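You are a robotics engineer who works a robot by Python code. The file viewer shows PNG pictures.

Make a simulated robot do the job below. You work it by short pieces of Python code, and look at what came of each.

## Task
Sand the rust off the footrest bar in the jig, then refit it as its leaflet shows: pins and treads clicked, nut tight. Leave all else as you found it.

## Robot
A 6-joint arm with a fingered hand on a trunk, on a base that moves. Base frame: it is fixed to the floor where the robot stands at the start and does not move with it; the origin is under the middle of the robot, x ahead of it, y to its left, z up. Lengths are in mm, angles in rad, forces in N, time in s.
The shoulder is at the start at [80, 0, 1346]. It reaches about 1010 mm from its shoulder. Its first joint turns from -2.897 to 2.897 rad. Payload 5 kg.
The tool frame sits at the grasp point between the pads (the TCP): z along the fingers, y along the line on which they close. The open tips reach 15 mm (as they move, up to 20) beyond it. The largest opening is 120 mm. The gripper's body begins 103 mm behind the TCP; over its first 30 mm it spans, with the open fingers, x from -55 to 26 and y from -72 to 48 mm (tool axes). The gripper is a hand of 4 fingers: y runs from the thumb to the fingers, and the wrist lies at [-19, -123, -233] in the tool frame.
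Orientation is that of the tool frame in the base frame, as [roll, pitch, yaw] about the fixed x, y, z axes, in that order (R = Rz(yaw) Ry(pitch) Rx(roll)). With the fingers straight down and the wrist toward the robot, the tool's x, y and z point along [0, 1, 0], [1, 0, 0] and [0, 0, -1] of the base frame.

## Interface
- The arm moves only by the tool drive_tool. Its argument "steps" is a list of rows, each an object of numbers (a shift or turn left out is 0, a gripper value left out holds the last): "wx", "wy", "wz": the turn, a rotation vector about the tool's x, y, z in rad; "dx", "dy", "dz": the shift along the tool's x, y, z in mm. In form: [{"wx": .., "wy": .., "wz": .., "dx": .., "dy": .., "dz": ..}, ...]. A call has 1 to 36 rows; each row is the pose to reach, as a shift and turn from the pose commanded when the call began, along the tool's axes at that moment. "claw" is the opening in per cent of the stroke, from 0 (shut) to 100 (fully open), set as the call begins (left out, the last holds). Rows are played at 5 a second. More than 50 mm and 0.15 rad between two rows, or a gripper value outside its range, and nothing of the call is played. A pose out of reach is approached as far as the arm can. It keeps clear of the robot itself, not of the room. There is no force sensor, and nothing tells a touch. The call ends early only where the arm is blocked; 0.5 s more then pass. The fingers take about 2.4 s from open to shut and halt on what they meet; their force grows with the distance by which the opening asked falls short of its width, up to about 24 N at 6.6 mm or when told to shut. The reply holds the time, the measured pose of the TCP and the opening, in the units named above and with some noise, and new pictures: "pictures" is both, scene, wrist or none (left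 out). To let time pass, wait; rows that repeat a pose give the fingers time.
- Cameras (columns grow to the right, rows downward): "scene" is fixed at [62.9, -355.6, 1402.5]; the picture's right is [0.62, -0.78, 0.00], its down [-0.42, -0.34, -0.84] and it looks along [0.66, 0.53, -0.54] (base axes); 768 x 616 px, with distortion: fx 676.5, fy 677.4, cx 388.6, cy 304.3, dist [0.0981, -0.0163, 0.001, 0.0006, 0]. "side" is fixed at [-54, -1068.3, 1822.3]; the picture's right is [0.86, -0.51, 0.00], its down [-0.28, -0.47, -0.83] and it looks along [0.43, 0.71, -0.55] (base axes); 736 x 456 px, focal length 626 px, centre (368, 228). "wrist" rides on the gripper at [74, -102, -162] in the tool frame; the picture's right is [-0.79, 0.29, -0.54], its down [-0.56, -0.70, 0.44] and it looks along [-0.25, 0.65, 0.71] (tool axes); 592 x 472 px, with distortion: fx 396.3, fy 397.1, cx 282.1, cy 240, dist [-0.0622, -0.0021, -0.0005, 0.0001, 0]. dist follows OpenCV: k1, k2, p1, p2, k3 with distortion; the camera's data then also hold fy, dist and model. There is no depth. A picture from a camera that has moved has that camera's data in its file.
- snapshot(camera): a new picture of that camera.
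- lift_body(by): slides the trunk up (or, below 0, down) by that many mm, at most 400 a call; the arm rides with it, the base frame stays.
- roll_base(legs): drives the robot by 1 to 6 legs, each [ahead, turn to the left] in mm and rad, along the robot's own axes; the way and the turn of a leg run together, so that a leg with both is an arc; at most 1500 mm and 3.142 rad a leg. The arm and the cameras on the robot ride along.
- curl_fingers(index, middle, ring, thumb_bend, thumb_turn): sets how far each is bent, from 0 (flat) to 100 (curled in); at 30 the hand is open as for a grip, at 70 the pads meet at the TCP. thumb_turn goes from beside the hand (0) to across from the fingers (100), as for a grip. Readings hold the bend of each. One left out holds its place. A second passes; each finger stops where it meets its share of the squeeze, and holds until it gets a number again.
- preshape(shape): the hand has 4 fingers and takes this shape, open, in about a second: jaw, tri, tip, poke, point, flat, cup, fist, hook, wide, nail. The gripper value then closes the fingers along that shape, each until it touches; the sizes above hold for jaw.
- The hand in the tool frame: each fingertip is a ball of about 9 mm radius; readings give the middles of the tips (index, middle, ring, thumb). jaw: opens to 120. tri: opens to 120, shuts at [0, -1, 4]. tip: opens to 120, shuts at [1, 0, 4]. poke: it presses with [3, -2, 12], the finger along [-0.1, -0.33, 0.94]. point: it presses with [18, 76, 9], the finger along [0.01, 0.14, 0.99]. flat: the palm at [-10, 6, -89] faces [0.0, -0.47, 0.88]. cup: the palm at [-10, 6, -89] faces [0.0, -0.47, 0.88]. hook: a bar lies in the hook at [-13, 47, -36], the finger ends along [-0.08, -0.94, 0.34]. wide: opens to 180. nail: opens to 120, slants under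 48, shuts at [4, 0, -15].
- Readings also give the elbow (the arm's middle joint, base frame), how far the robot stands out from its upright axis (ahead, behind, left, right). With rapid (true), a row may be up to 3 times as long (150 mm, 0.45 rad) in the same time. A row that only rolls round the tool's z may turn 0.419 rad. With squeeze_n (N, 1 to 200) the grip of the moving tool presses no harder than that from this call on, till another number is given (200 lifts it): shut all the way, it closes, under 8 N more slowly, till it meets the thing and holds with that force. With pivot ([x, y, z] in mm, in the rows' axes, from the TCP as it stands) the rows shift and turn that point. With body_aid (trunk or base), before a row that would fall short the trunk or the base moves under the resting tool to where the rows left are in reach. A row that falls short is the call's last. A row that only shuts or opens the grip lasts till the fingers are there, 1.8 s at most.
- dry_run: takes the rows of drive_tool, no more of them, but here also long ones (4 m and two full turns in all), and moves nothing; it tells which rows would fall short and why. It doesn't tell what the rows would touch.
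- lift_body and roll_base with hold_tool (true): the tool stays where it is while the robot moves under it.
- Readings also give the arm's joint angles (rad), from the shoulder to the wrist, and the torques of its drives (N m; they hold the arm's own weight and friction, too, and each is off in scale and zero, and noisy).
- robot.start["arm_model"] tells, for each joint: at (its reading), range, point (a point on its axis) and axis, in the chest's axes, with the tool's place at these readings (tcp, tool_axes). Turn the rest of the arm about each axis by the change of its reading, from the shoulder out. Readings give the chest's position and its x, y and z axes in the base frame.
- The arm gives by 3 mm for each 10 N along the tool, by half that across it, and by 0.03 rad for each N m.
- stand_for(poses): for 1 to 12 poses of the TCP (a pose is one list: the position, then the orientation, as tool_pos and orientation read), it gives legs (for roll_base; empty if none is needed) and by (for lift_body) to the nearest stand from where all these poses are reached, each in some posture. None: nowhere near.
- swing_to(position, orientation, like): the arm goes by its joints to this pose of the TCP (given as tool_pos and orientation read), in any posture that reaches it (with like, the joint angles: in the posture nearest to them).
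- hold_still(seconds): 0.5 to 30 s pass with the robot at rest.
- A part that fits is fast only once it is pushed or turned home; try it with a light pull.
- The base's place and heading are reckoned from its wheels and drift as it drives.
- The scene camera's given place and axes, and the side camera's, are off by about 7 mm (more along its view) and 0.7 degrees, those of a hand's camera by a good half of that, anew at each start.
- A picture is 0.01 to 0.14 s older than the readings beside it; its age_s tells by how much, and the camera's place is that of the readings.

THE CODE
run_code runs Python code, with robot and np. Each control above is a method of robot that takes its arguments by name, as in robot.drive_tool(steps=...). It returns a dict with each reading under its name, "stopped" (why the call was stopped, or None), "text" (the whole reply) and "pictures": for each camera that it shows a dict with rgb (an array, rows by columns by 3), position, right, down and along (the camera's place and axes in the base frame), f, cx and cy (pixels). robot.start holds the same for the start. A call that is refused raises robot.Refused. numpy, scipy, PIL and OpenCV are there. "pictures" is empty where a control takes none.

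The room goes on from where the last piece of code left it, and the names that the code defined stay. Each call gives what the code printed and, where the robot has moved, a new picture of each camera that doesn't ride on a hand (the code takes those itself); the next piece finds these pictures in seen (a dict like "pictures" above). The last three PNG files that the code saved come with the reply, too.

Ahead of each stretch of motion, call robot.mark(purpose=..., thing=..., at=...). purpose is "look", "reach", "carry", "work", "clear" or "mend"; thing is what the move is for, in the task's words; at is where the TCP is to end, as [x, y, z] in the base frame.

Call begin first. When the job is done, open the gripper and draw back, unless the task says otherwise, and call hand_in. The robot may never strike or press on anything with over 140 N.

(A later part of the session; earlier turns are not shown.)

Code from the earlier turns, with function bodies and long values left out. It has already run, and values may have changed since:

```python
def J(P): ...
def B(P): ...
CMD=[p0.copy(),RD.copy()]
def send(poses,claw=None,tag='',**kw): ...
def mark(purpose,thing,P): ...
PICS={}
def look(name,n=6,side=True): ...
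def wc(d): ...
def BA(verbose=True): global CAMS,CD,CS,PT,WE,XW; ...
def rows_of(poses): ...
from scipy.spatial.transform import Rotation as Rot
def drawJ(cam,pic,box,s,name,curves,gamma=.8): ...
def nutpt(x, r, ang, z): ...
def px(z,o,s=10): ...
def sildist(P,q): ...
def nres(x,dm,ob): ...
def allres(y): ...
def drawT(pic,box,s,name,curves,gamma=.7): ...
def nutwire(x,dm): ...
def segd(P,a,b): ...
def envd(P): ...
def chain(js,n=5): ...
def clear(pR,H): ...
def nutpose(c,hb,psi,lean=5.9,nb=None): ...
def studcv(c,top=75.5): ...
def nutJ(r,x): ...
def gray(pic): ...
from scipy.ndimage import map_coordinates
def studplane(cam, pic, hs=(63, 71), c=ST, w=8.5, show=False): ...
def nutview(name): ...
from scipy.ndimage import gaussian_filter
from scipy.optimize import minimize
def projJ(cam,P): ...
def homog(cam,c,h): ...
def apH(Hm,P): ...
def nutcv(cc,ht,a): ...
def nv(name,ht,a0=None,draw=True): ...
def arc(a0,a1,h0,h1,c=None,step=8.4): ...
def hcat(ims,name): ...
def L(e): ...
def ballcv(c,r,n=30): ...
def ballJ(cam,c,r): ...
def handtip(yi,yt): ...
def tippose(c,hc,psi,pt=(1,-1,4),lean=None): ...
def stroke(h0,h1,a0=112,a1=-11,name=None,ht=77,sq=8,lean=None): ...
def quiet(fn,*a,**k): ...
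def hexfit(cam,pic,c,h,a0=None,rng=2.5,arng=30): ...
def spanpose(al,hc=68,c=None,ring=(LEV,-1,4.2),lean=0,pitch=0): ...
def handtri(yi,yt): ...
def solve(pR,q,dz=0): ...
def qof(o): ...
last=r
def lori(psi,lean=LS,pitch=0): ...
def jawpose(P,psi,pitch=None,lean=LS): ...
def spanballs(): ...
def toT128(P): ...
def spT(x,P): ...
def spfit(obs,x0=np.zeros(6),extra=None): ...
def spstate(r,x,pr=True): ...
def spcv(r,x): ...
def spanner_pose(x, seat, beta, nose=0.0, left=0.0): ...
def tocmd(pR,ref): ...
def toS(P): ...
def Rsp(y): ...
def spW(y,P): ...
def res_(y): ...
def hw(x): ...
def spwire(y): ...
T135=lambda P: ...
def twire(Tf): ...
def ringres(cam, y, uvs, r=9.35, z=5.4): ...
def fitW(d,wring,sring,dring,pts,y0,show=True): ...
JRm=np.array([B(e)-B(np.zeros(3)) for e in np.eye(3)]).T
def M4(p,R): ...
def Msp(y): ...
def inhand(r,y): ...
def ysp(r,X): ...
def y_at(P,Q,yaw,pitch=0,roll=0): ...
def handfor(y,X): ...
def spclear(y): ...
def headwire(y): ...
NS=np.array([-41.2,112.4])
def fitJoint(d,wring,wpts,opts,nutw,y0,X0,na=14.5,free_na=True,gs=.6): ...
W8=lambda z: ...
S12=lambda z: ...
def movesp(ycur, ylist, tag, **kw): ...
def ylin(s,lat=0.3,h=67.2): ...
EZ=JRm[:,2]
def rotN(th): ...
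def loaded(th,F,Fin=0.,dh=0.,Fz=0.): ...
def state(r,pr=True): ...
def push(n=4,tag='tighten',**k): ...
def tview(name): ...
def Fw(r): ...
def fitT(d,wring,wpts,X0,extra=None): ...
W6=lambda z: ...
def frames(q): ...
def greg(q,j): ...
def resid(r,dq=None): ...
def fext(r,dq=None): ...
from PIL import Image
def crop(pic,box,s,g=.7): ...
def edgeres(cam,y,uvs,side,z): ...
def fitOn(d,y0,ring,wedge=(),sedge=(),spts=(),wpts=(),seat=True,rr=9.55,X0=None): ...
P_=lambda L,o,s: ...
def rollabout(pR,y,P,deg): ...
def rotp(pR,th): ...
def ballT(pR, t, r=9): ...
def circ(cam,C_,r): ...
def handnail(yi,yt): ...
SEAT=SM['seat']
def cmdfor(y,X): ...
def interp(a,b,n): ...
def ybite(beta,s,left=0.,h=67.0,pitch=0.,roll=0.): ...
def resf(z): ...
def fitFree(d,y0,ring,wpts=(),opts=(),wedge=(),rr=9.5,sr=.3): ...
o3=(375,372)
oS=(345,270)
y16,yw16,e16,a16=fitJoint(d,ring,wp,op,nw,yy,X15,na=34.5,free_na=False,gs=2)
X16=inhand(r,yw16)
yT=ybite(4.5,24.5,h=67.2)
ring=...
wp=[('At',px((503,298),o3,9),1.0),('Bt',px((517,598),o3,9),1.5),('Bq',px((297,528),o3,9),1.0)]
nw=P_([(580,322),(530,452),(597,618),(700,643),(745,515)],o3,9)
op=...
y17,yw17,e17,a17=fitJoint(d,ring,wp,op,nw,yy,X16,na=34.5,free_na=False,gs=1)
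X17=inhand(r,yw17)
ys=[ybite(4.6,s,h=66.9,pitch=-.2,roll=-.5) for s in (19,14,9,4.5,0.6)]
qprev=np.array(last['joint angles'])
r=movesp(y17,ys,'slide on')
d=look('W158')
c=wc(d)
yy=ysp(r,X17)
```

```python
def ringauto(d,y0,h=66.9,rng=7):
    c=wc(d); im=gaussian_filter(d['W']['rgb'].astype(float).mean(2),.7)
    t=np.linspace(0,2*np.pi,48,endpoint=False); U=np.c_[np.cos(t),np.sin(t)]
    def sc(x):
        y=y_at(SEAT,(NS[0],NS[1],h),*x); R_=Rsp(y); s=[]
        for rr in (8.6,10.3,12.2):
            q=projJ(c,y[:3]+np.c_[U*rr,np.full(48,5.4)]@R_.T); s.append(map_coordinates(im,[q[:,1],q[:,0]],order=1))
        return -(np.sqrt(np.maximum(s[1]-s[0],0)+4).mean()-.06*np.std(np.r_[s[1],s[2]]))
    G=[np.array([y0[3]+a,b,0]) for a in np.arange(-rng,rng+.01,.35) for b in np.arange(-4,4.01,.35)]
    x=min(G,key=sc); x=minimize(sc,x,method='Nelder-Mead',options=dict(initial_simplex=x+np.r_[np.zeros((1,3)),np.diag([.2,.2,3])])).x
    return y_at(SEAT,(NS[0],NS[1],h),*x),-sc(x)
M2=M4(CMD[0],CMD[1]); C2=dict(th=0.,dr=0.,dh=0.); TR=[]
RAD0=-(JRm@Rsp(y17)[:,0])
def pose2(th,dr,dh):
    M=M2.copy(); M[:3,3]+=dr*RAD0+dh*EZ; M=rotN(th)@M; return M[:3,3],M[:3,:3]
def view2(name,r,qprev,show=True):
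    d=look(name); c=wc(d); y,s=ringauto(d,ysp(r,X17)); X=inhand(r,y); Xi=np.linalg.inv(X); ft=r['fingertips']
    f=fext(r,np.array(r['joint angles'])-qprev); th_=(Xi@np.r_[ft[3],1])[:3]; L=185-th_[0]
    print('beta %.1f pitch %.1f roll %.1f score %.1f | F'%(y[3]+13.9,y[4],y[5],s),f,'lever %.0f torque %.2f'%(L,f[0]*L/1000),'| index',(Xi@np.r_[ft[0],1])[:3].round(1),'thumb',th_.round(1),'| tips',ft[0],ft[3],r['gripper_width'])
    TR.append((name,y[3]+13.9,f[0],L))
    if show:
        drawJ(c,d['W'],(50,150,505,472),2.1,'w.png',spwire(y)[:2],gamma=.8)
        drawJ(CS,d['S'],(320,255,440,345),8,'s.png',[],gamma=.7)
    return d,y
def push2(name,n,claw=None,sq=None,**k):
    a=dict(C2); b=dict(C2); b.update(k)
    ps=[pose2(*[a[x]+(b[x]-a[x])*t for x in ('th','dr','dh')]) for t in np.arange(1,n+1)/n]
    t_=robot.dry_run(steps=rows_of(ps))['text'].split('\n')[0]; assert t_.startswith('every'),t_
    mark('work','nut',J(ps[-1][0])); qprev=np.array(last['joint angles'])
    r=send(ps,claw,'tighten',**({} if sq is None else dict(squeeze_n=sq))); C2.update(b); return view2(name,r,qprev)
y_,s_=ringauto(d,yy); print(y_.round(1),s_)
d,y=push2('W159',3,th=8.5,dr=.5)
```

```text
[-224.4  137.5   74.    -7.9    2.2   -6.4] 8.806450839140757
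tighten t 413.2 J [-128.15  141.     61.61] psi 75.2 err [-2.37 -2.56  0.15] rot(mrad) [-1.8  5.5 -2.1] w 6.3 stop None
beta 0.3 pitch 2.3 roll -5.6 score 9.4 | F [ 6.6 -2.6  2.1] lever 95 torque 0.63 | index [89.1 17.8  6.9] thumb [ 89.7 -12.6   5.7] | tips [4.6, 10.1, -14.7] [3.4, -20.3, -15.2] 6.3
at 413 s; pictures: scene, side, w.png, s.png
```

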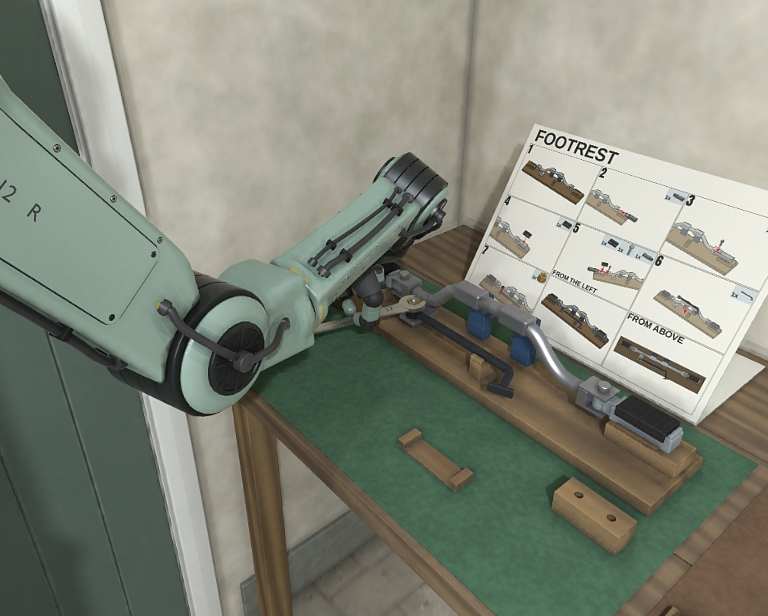

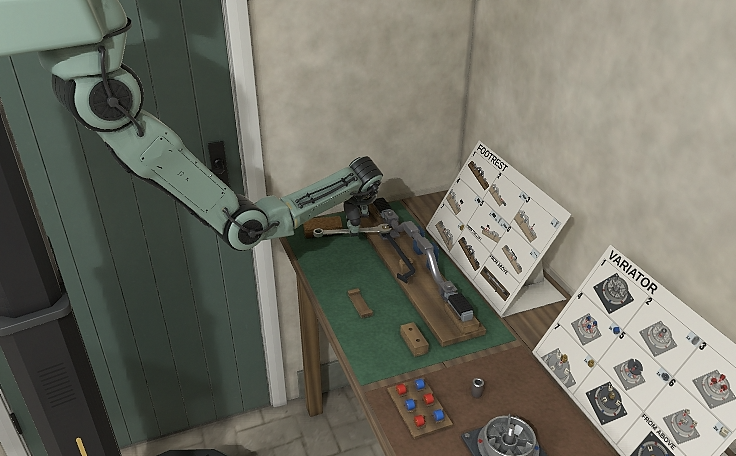

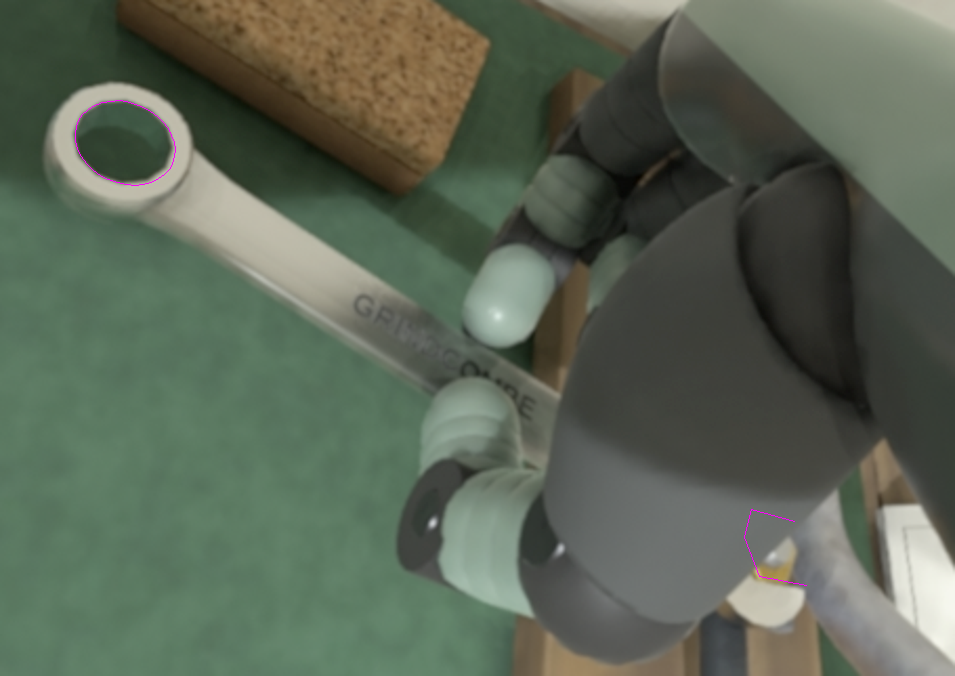

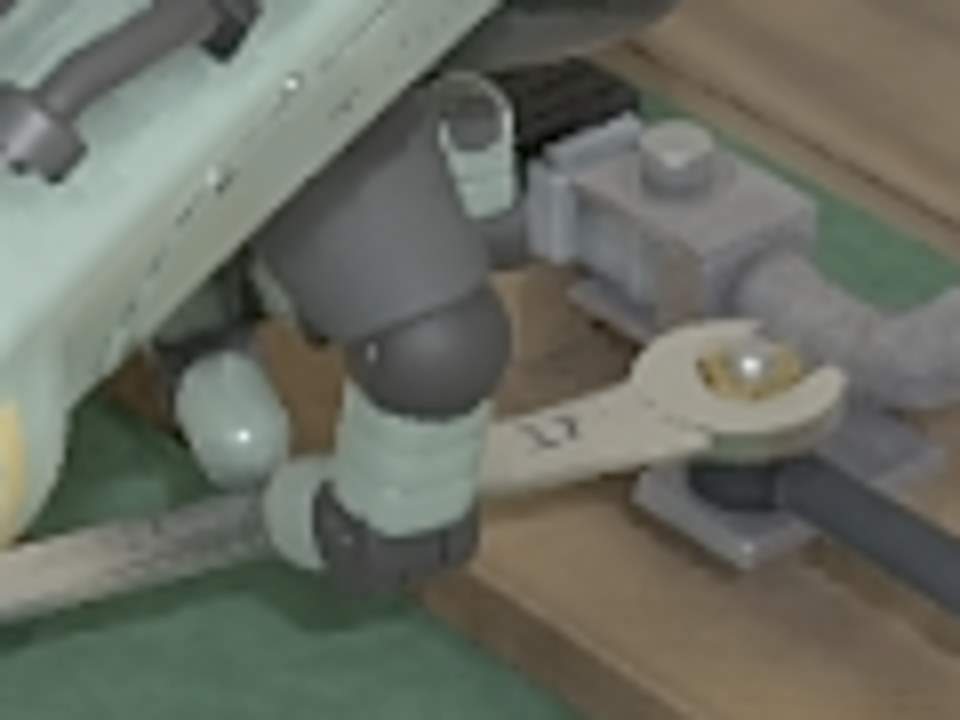

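```python
d,y=push2('W160',5,claw=0,sq=15,th=22.5,dr=.8)
```

```text
tighten t 414.7 J [-119.19  158.14   60.51] psi 61.2 err [-3.21 -5.12 -0.95] rot(mrad) [ 3.2  4.6 -1.4] w 5.3 stop None
beta -10.8 pitch 0.5 roll -4.7 score 9.8 | F [13.2 -0.8  0.5] lever 94 torque 1.24 | index [89.5 15.4 10.6] thumb [ 90.9 -12.1   7. ] | tips [6.0, 5.7, -16.9] [2.6, -21.7, -14.3] 5.3
at 415 s; pictures: scene, side, w.png, s.png
```

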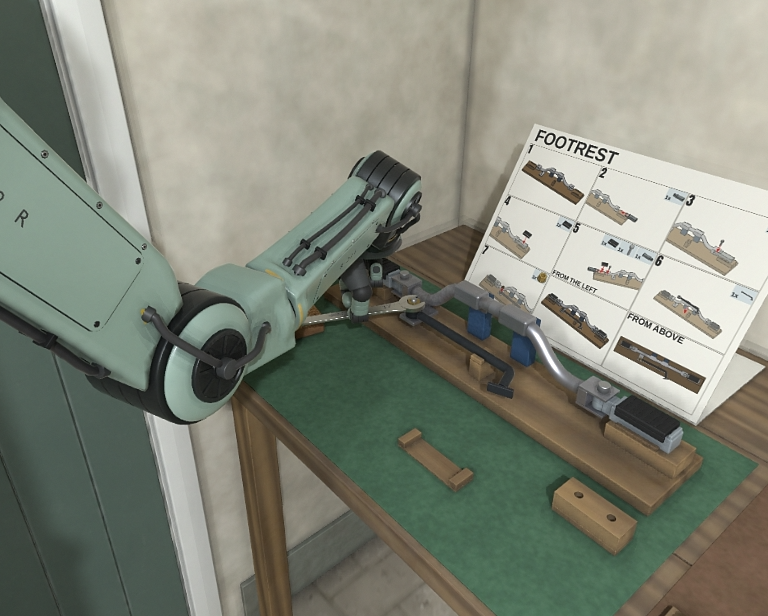

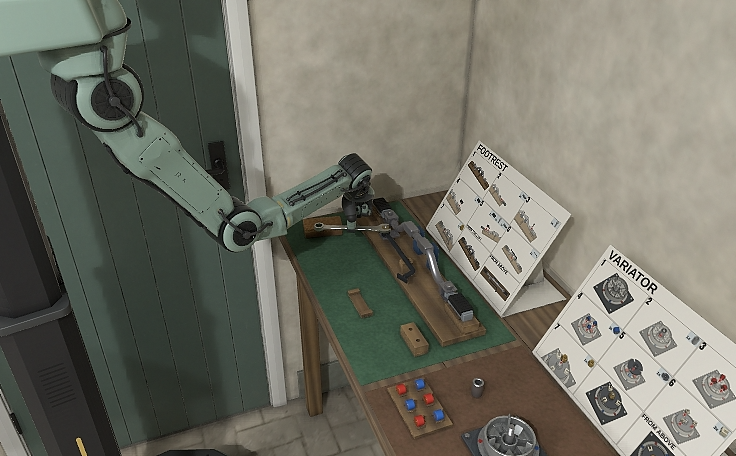

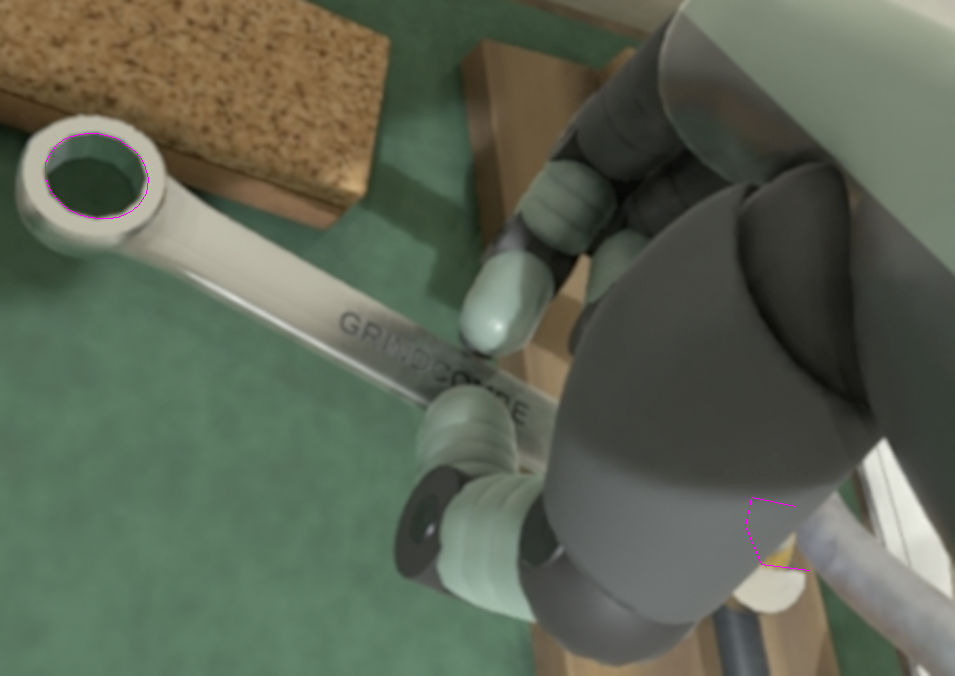

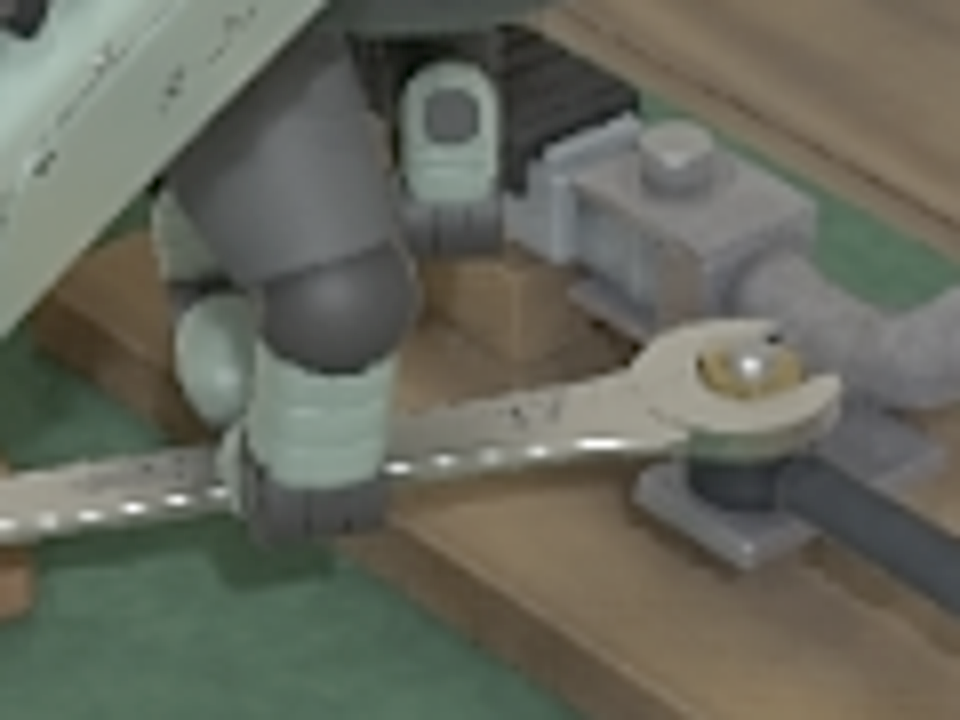

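```python
ims=[crop(PICS[k]['W'],(235,270,325,370),6) for k in ('W157','W158','W159','W160')]
W_=Image.new('RGB',(1080,1200))
for i,im in enumerate(ims): W_.paste(im,((i%2)*540,(i//2)*600))
W_.save('g.png')
drawJ(CD,d['D'],(305,205,400,250),12,'d.png',spwire(y),gamma=.8)
```

```text
at 415 s; pictures: g.png, d.png
```

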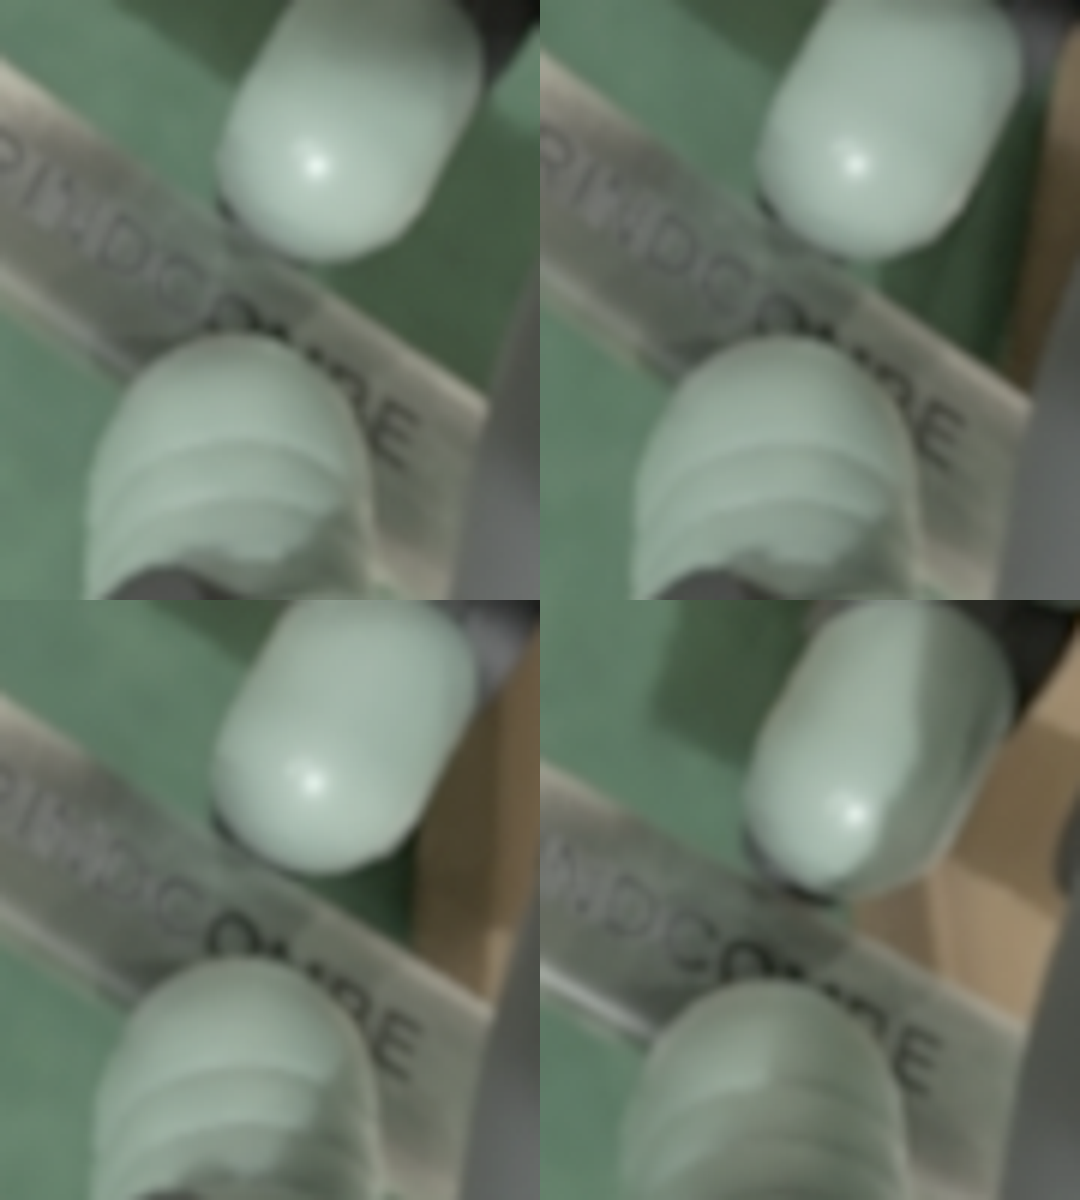

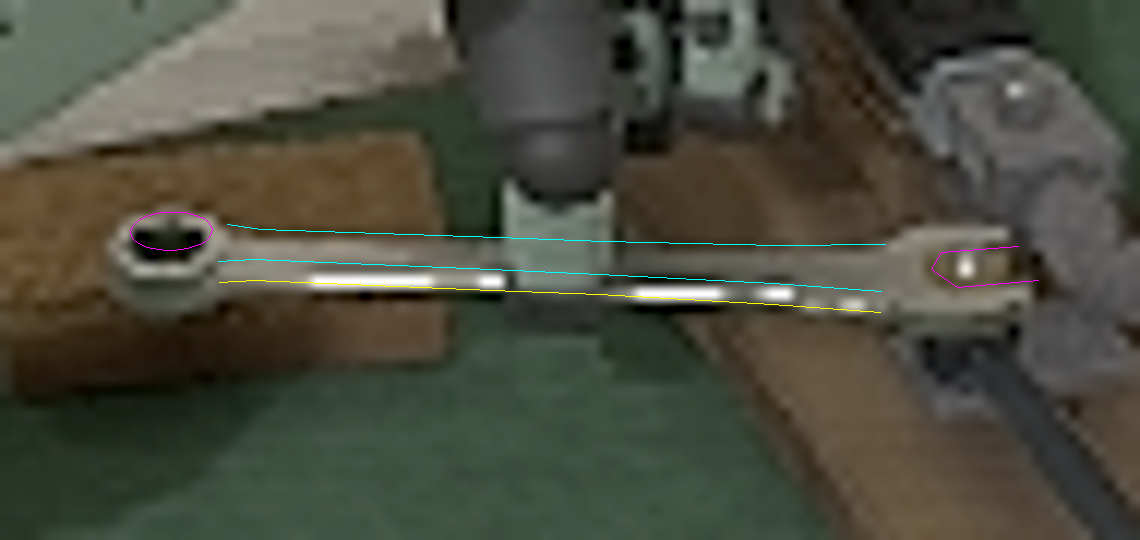

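```python
C2['rl']=0.
PIV=B(spW(ybite(4.6,0,h=66.9),(90,-7.9,0))); AXR=JRm@Rsp(ybite(4.6,0))[:,0]
def pose2(th,dr,dh,rl):
    M=M2.copy(); Rr=Rot.from_rotvec(np.radians(rl)*AXR).as_matrix()
    pv=PIV+JRm@np.array([1.3,-.4,-.3])+M2[:3,1]*(-3.)
    M[:3,3]=pv+Rr@(M[:3,3]-pv); M[:3,:3]=Rr@M[:3,:3]
    M[:3,3]+=dr*RAD0+dh*EZ; M=rotN(th)@M; return M[:3,3],M[:3,:3]
def push2(name,n,claw=None,sq=None,**k):
    a=dict(C2); b=dict(C2); b.update(k)
    ps=[pose2(*[a[x]+(b[x]-a[x])*t for x in ('th','dr','dh','rl')]) for t in np.arange(1,n+1)/n]
    t_=robot.dry_run(steps=rows_of(ps))['text'].split('\n')[0]; assert t_.startswith('every'),t_
    print('clear',clear(ps[-1],handnail(8,-22)))
    mark('work','nut',J(ps[-1][0])); qprev=np.array(last['joint angles'])
    r=send(ps,claw,'tighten',**({} if sq is None else dict(squeeze_n=sq))); C2.update(b); o=view2(name,r,qprev)
    crop(o[0]['W'],(225,270,335,380),8).save('g.png'); return o
print(np.abs(pose2(22.5,.8,0,0)[0]-CMD[0]).max(),(JRm.T@pose2(22.5,.8,0,-6)[1][:,1]).round(2),(JRm.T@CMD[1][:,1]).round(2))
d,y=push2('W161',4,claw=0,sq=8,th=26.5,rl=-6,dh=-.5)
```

```text
0.0 [ 0.48  0.87 -0.15] [ 0.48  0.87 -0.04]
clear (44.7, 'clevis', 'rPIP')
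tighten t 415.9 J [-116.23  162.8    58.61] psi 57.3 err [-3.6  -5.03 -0.8 ] rot(mrad) [-1.3  7.1 -1.9] w 4.0 stop None
beta -15.2 pitch 0.6 roll -6.4 score 9.9 | F [12.   0.8  2.4] lever 94 torque 1.13 | index [89.6 15.5  8.3] thumb [ 90.7 -11.2   6.7] | tips [6.0, 5.7, -16.9] [3.1, -20.8, -14.4] 4.0
at 416 s; pictures: scene, side, w.png, s.png, g.png
```

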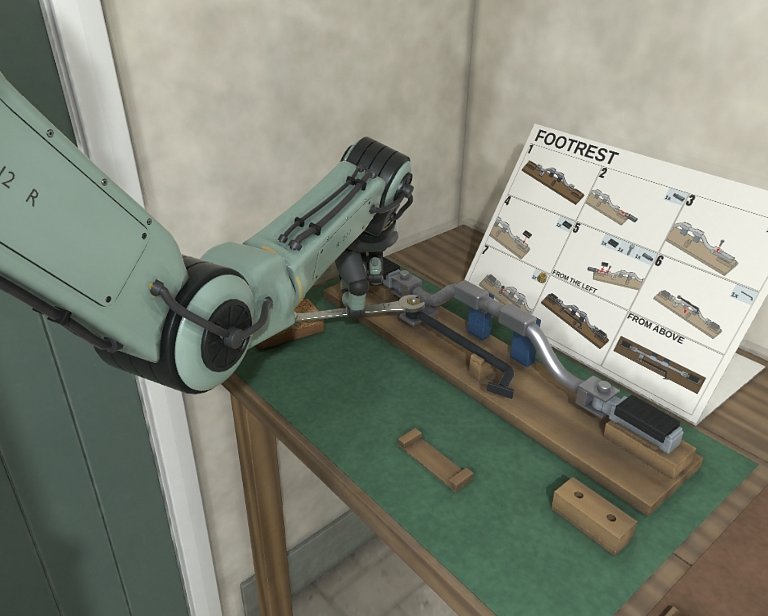

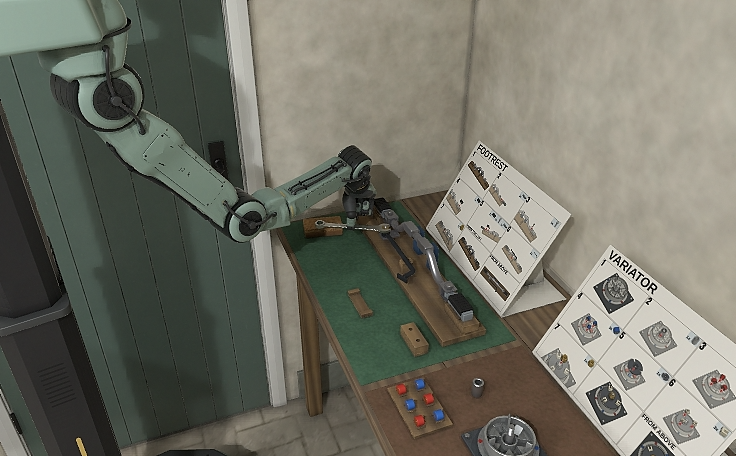

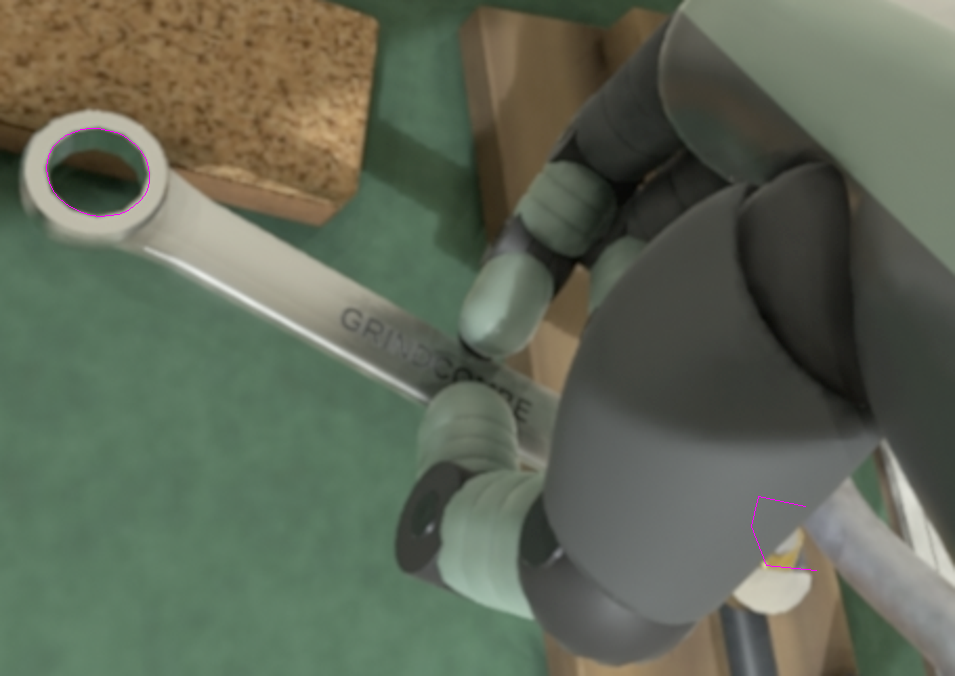

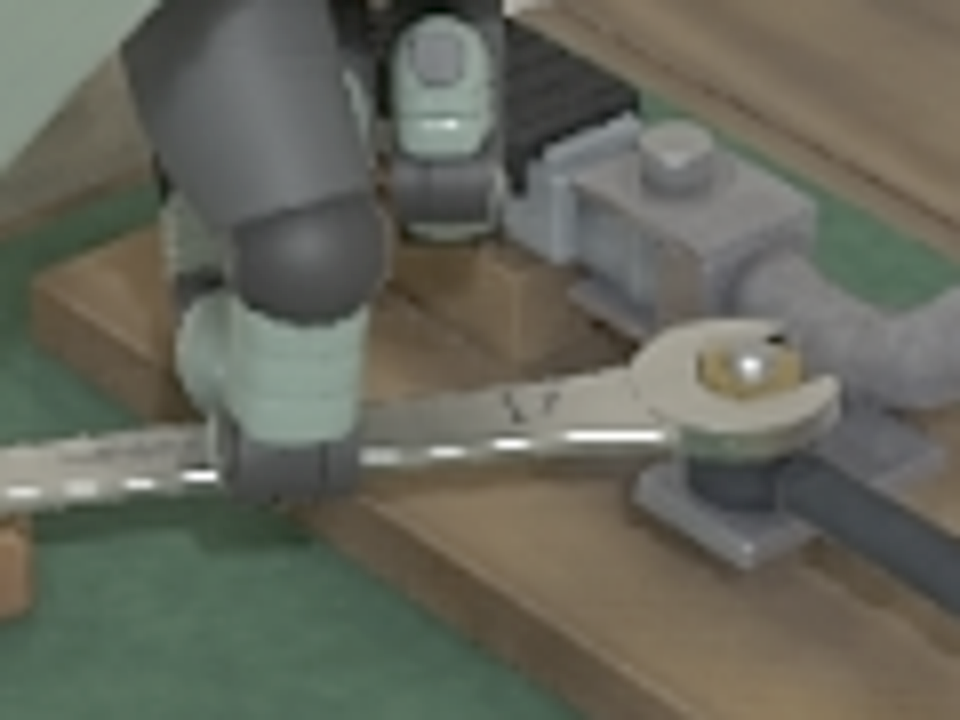

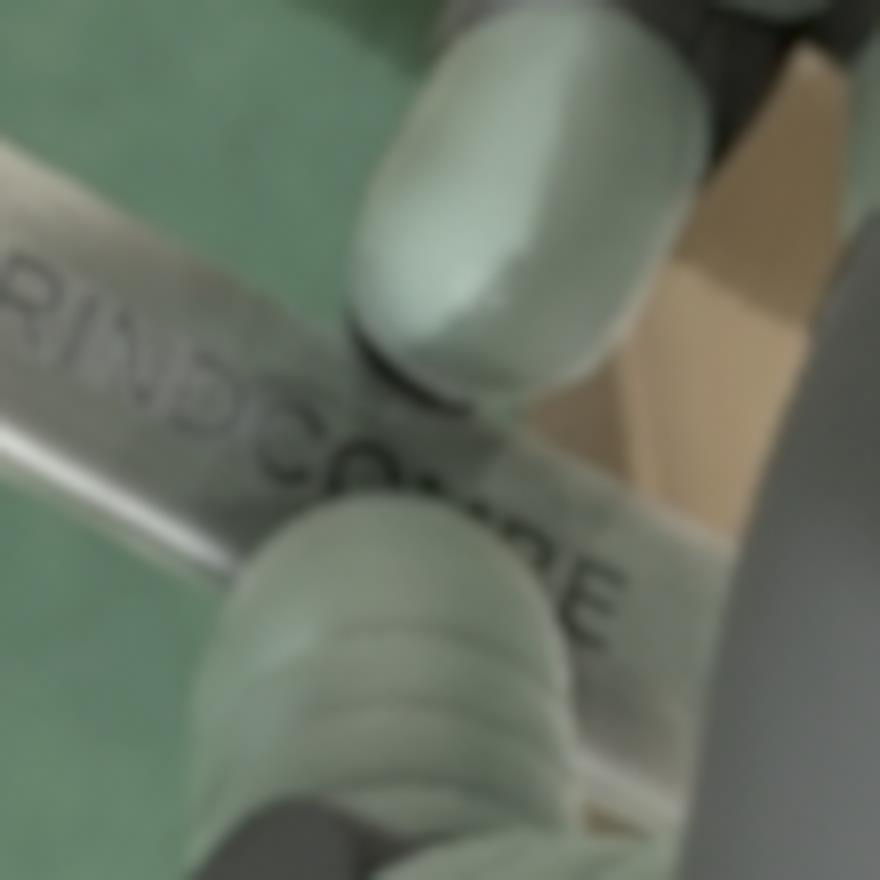

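```python
d,y=push2('W162',4,claw=10,sq=200,th=33,rl=-6,dh=-.5,dr=1.2)
```

```text
clear (37.8, 'tread', 'rPIP')
tighten t 417.1 J [-110.    172.17   58.71] psi 50.8 err [-3.82 -3.66 -0.69] rot(mrad) [ 1.7  3.  -1.8] w 16.1 stop None
beta -20.4 pitch 1.0 roll -7.9 score 9.1 | F [14.6  0.3  1.5] lever 95 torque 1.38 | index [90.4 27.9  6.8] thumb [ 90.4 -11.9   5.4] | tips [5.6, 15.2, -15.2] [2.1, -24.4, -13.4] 16.1
at 417 s; pictures: scene, side, w.png, s.png, g.png
```

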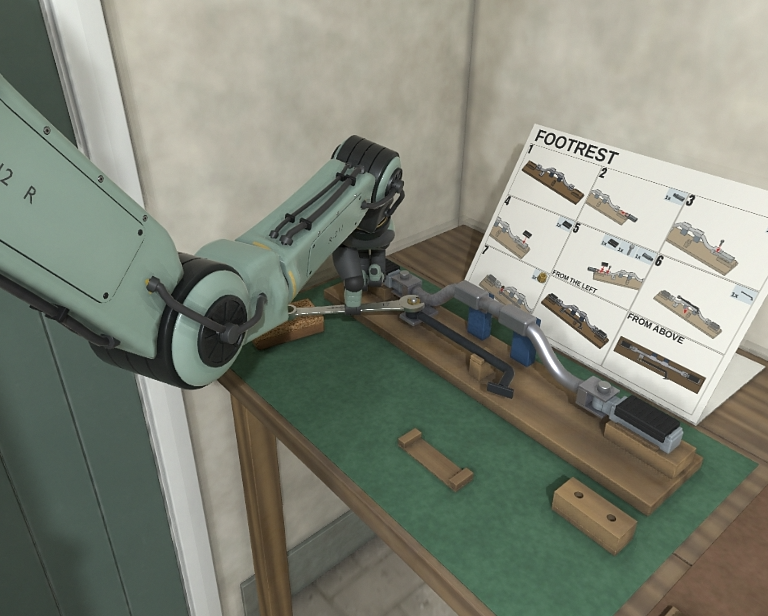

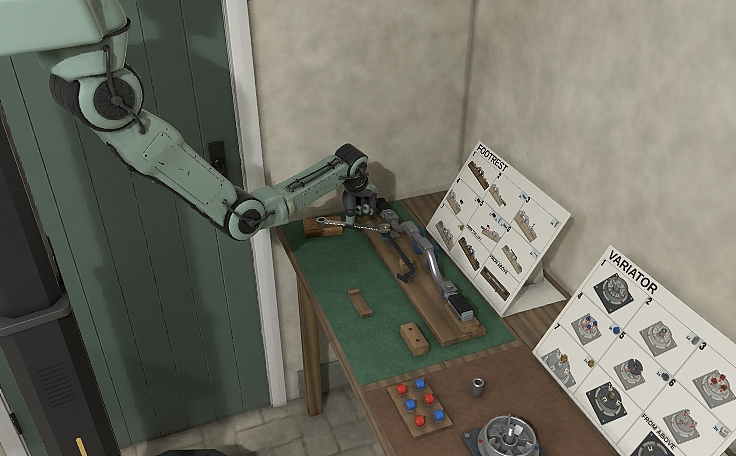

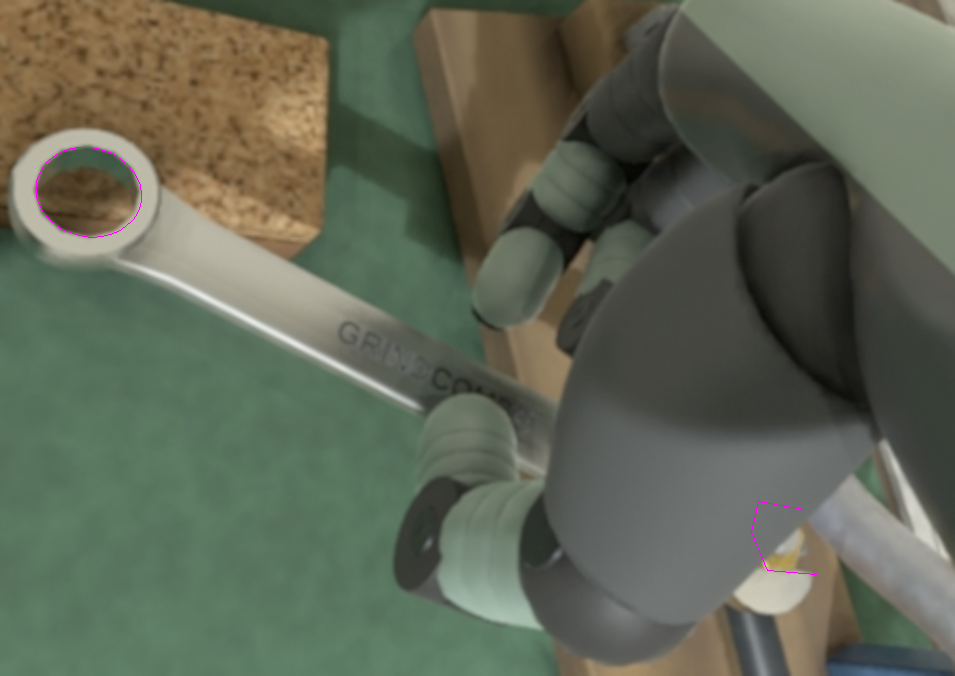

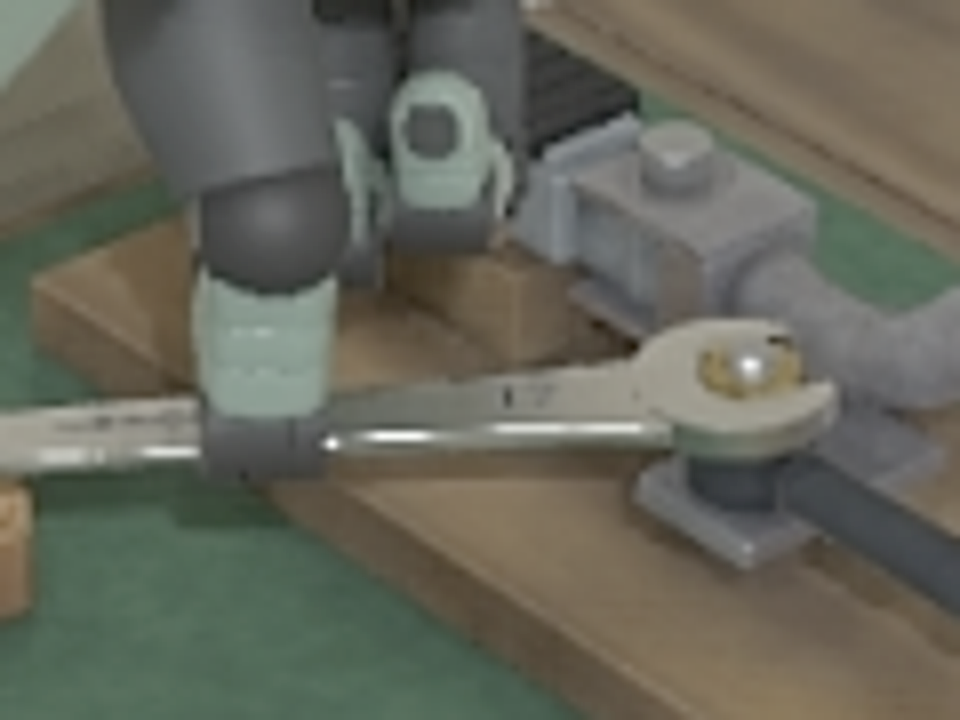

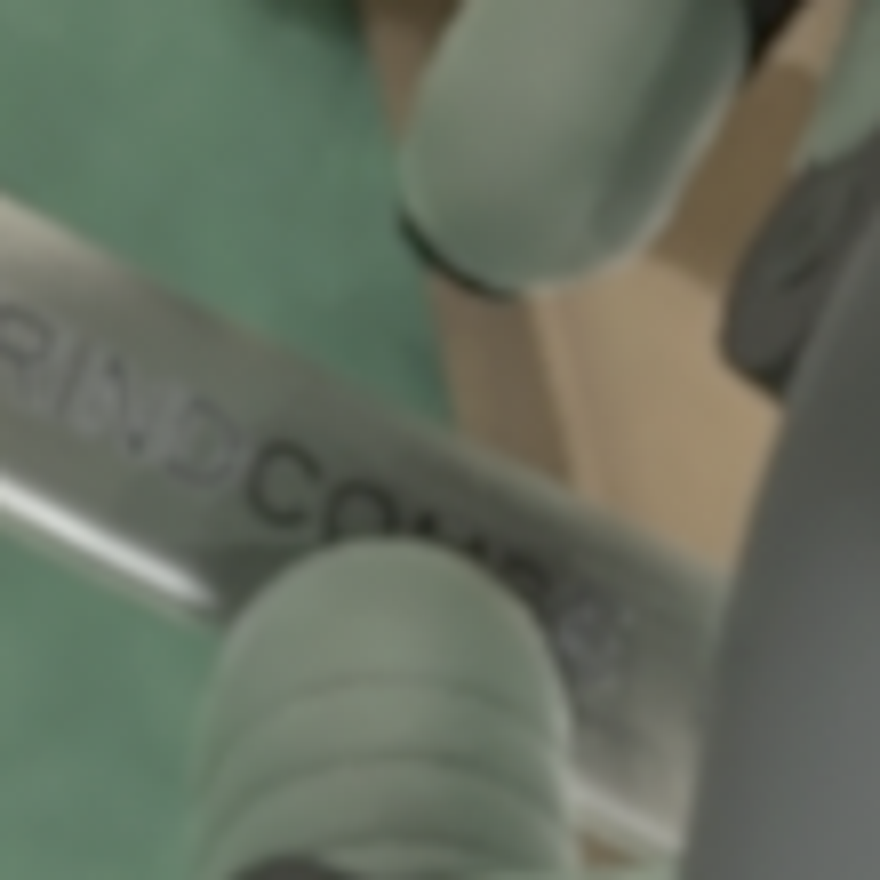

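```python
d,y=push2('W163',5,th=47,dr=1.8)
```

```text
clear (23.2, 'tread', 'rPIP')
tighten t 418.6 J [-97.24 183.66  57.51] psi 36.9 err [-8.   -6.51 -1.89] rot(mrad) [ 3.7  5.6 -4.6] w 12.7 stop None
beta -35.4 pitch 0.2 roll -4.7 score 8.0 | F [20.   0.8  1.4] lever 94 torque 1.89 | index [90.1 21.6  4.9] thumb [ 90.6 -12.8   6.9] | tips [5.6, 15.2, -15.2] [2.9, -19.1, -14.9] 12.7
at 419 s; pictures: scene, side, w.png, s.png, g.png
```

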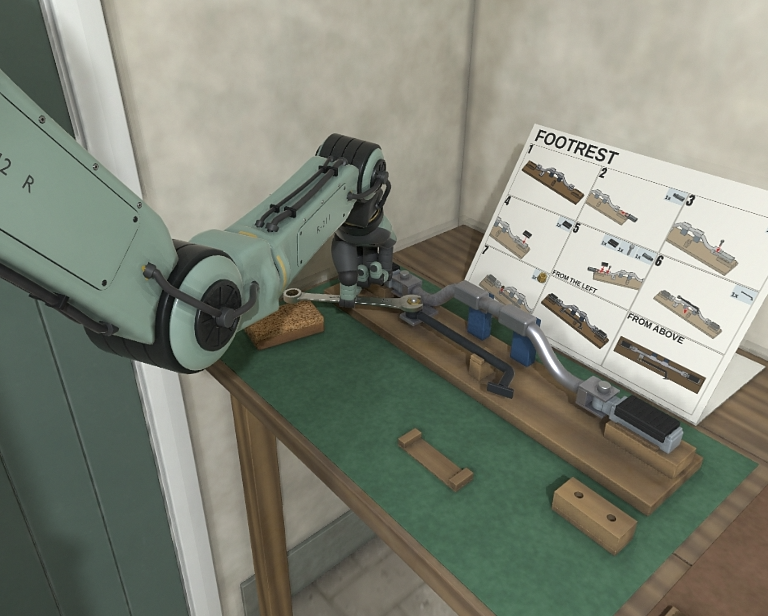

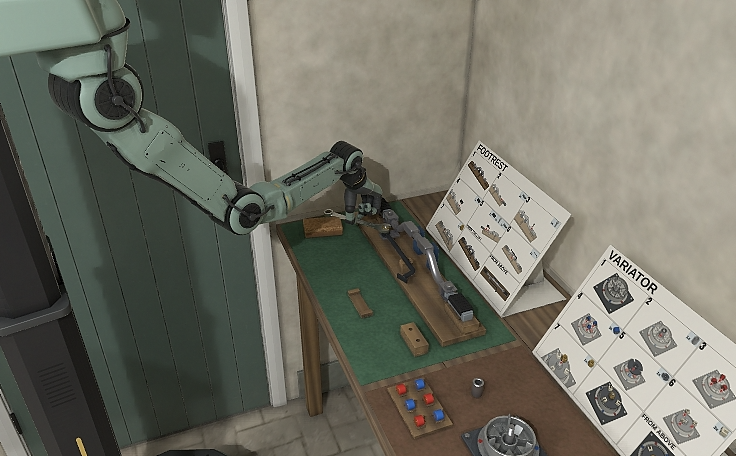

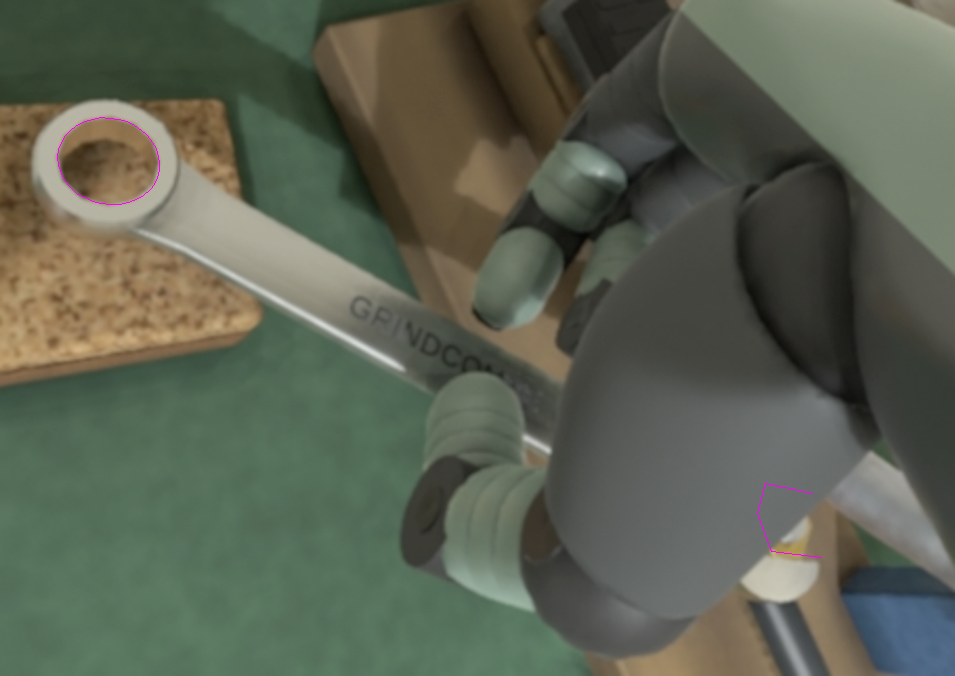

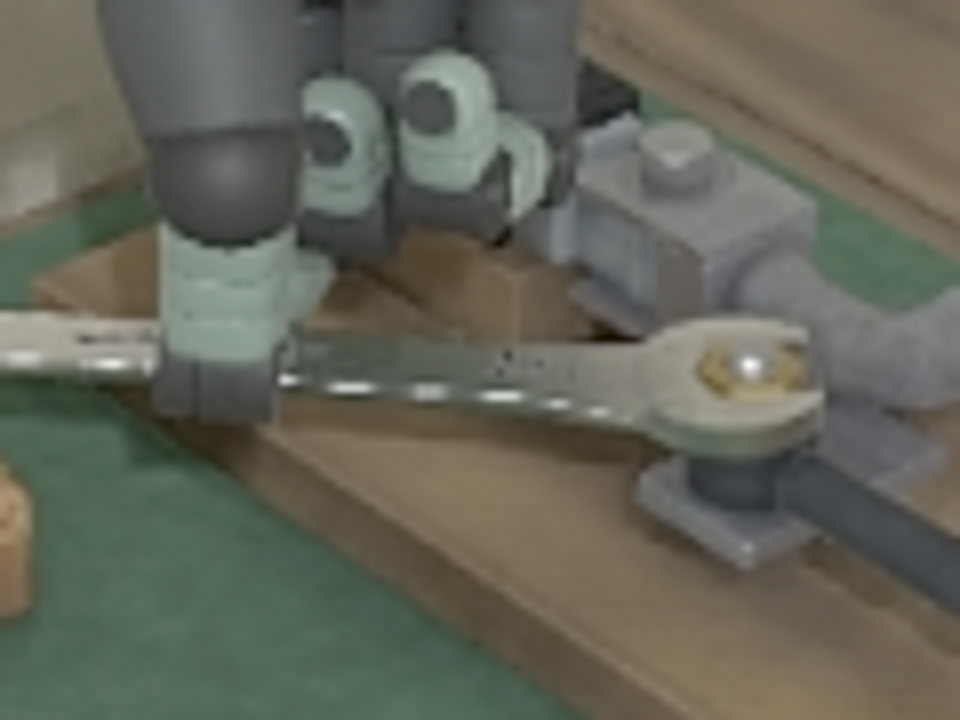

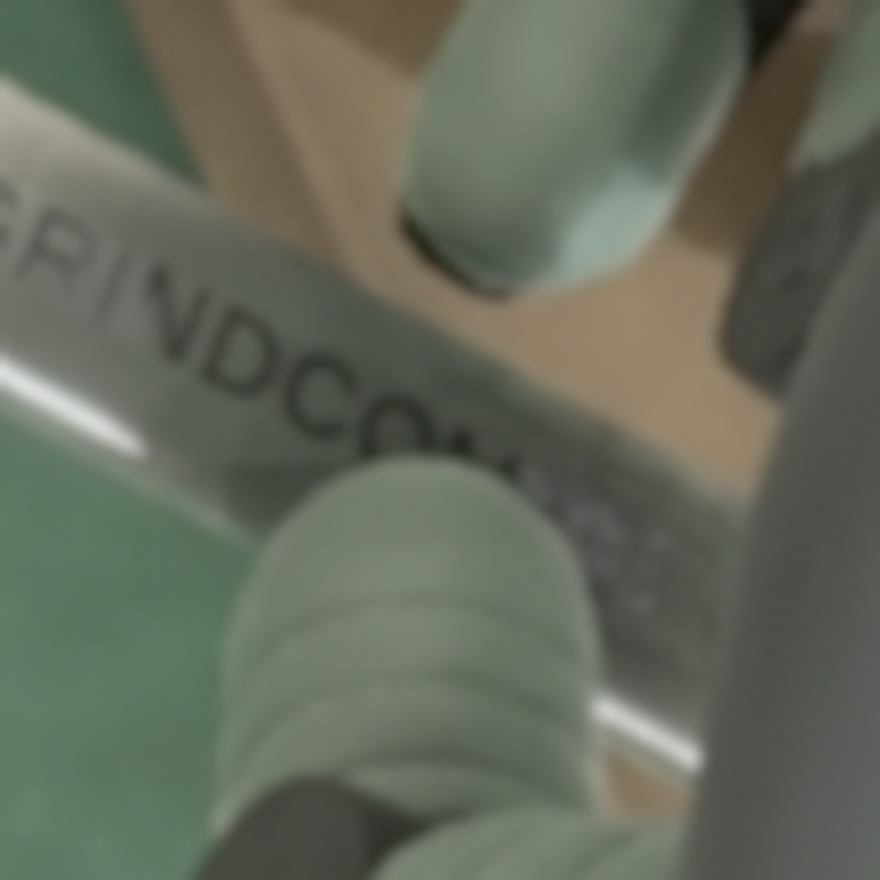

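```python
d,y=push2('W164',4,th=58,dr=2.2,dh=0)
```

```text
clear (13.9, 'pin', 'rPIP')
tighten t 419.9 J [-75.43 198.01  59.91] psi 25.8 err [-1.76 -0.27  0.01] rot(mrad) [-0.3  1.  -1.8] w 10.9 stop None
beta -46.1 pitch 4.2 roll -8.3 score 2.1 | F [0.3 0.2 0.2] lever 96 torque 0.03 | index [91.  31.5  2.4] thumb [89.2  0.3  5.4] | tips [4.1, 15.9, -14.2] [3.1, -15.3, -17.2] 10.9
at 420 s; pictures: scene, side, w.png, s.png, g.png
```

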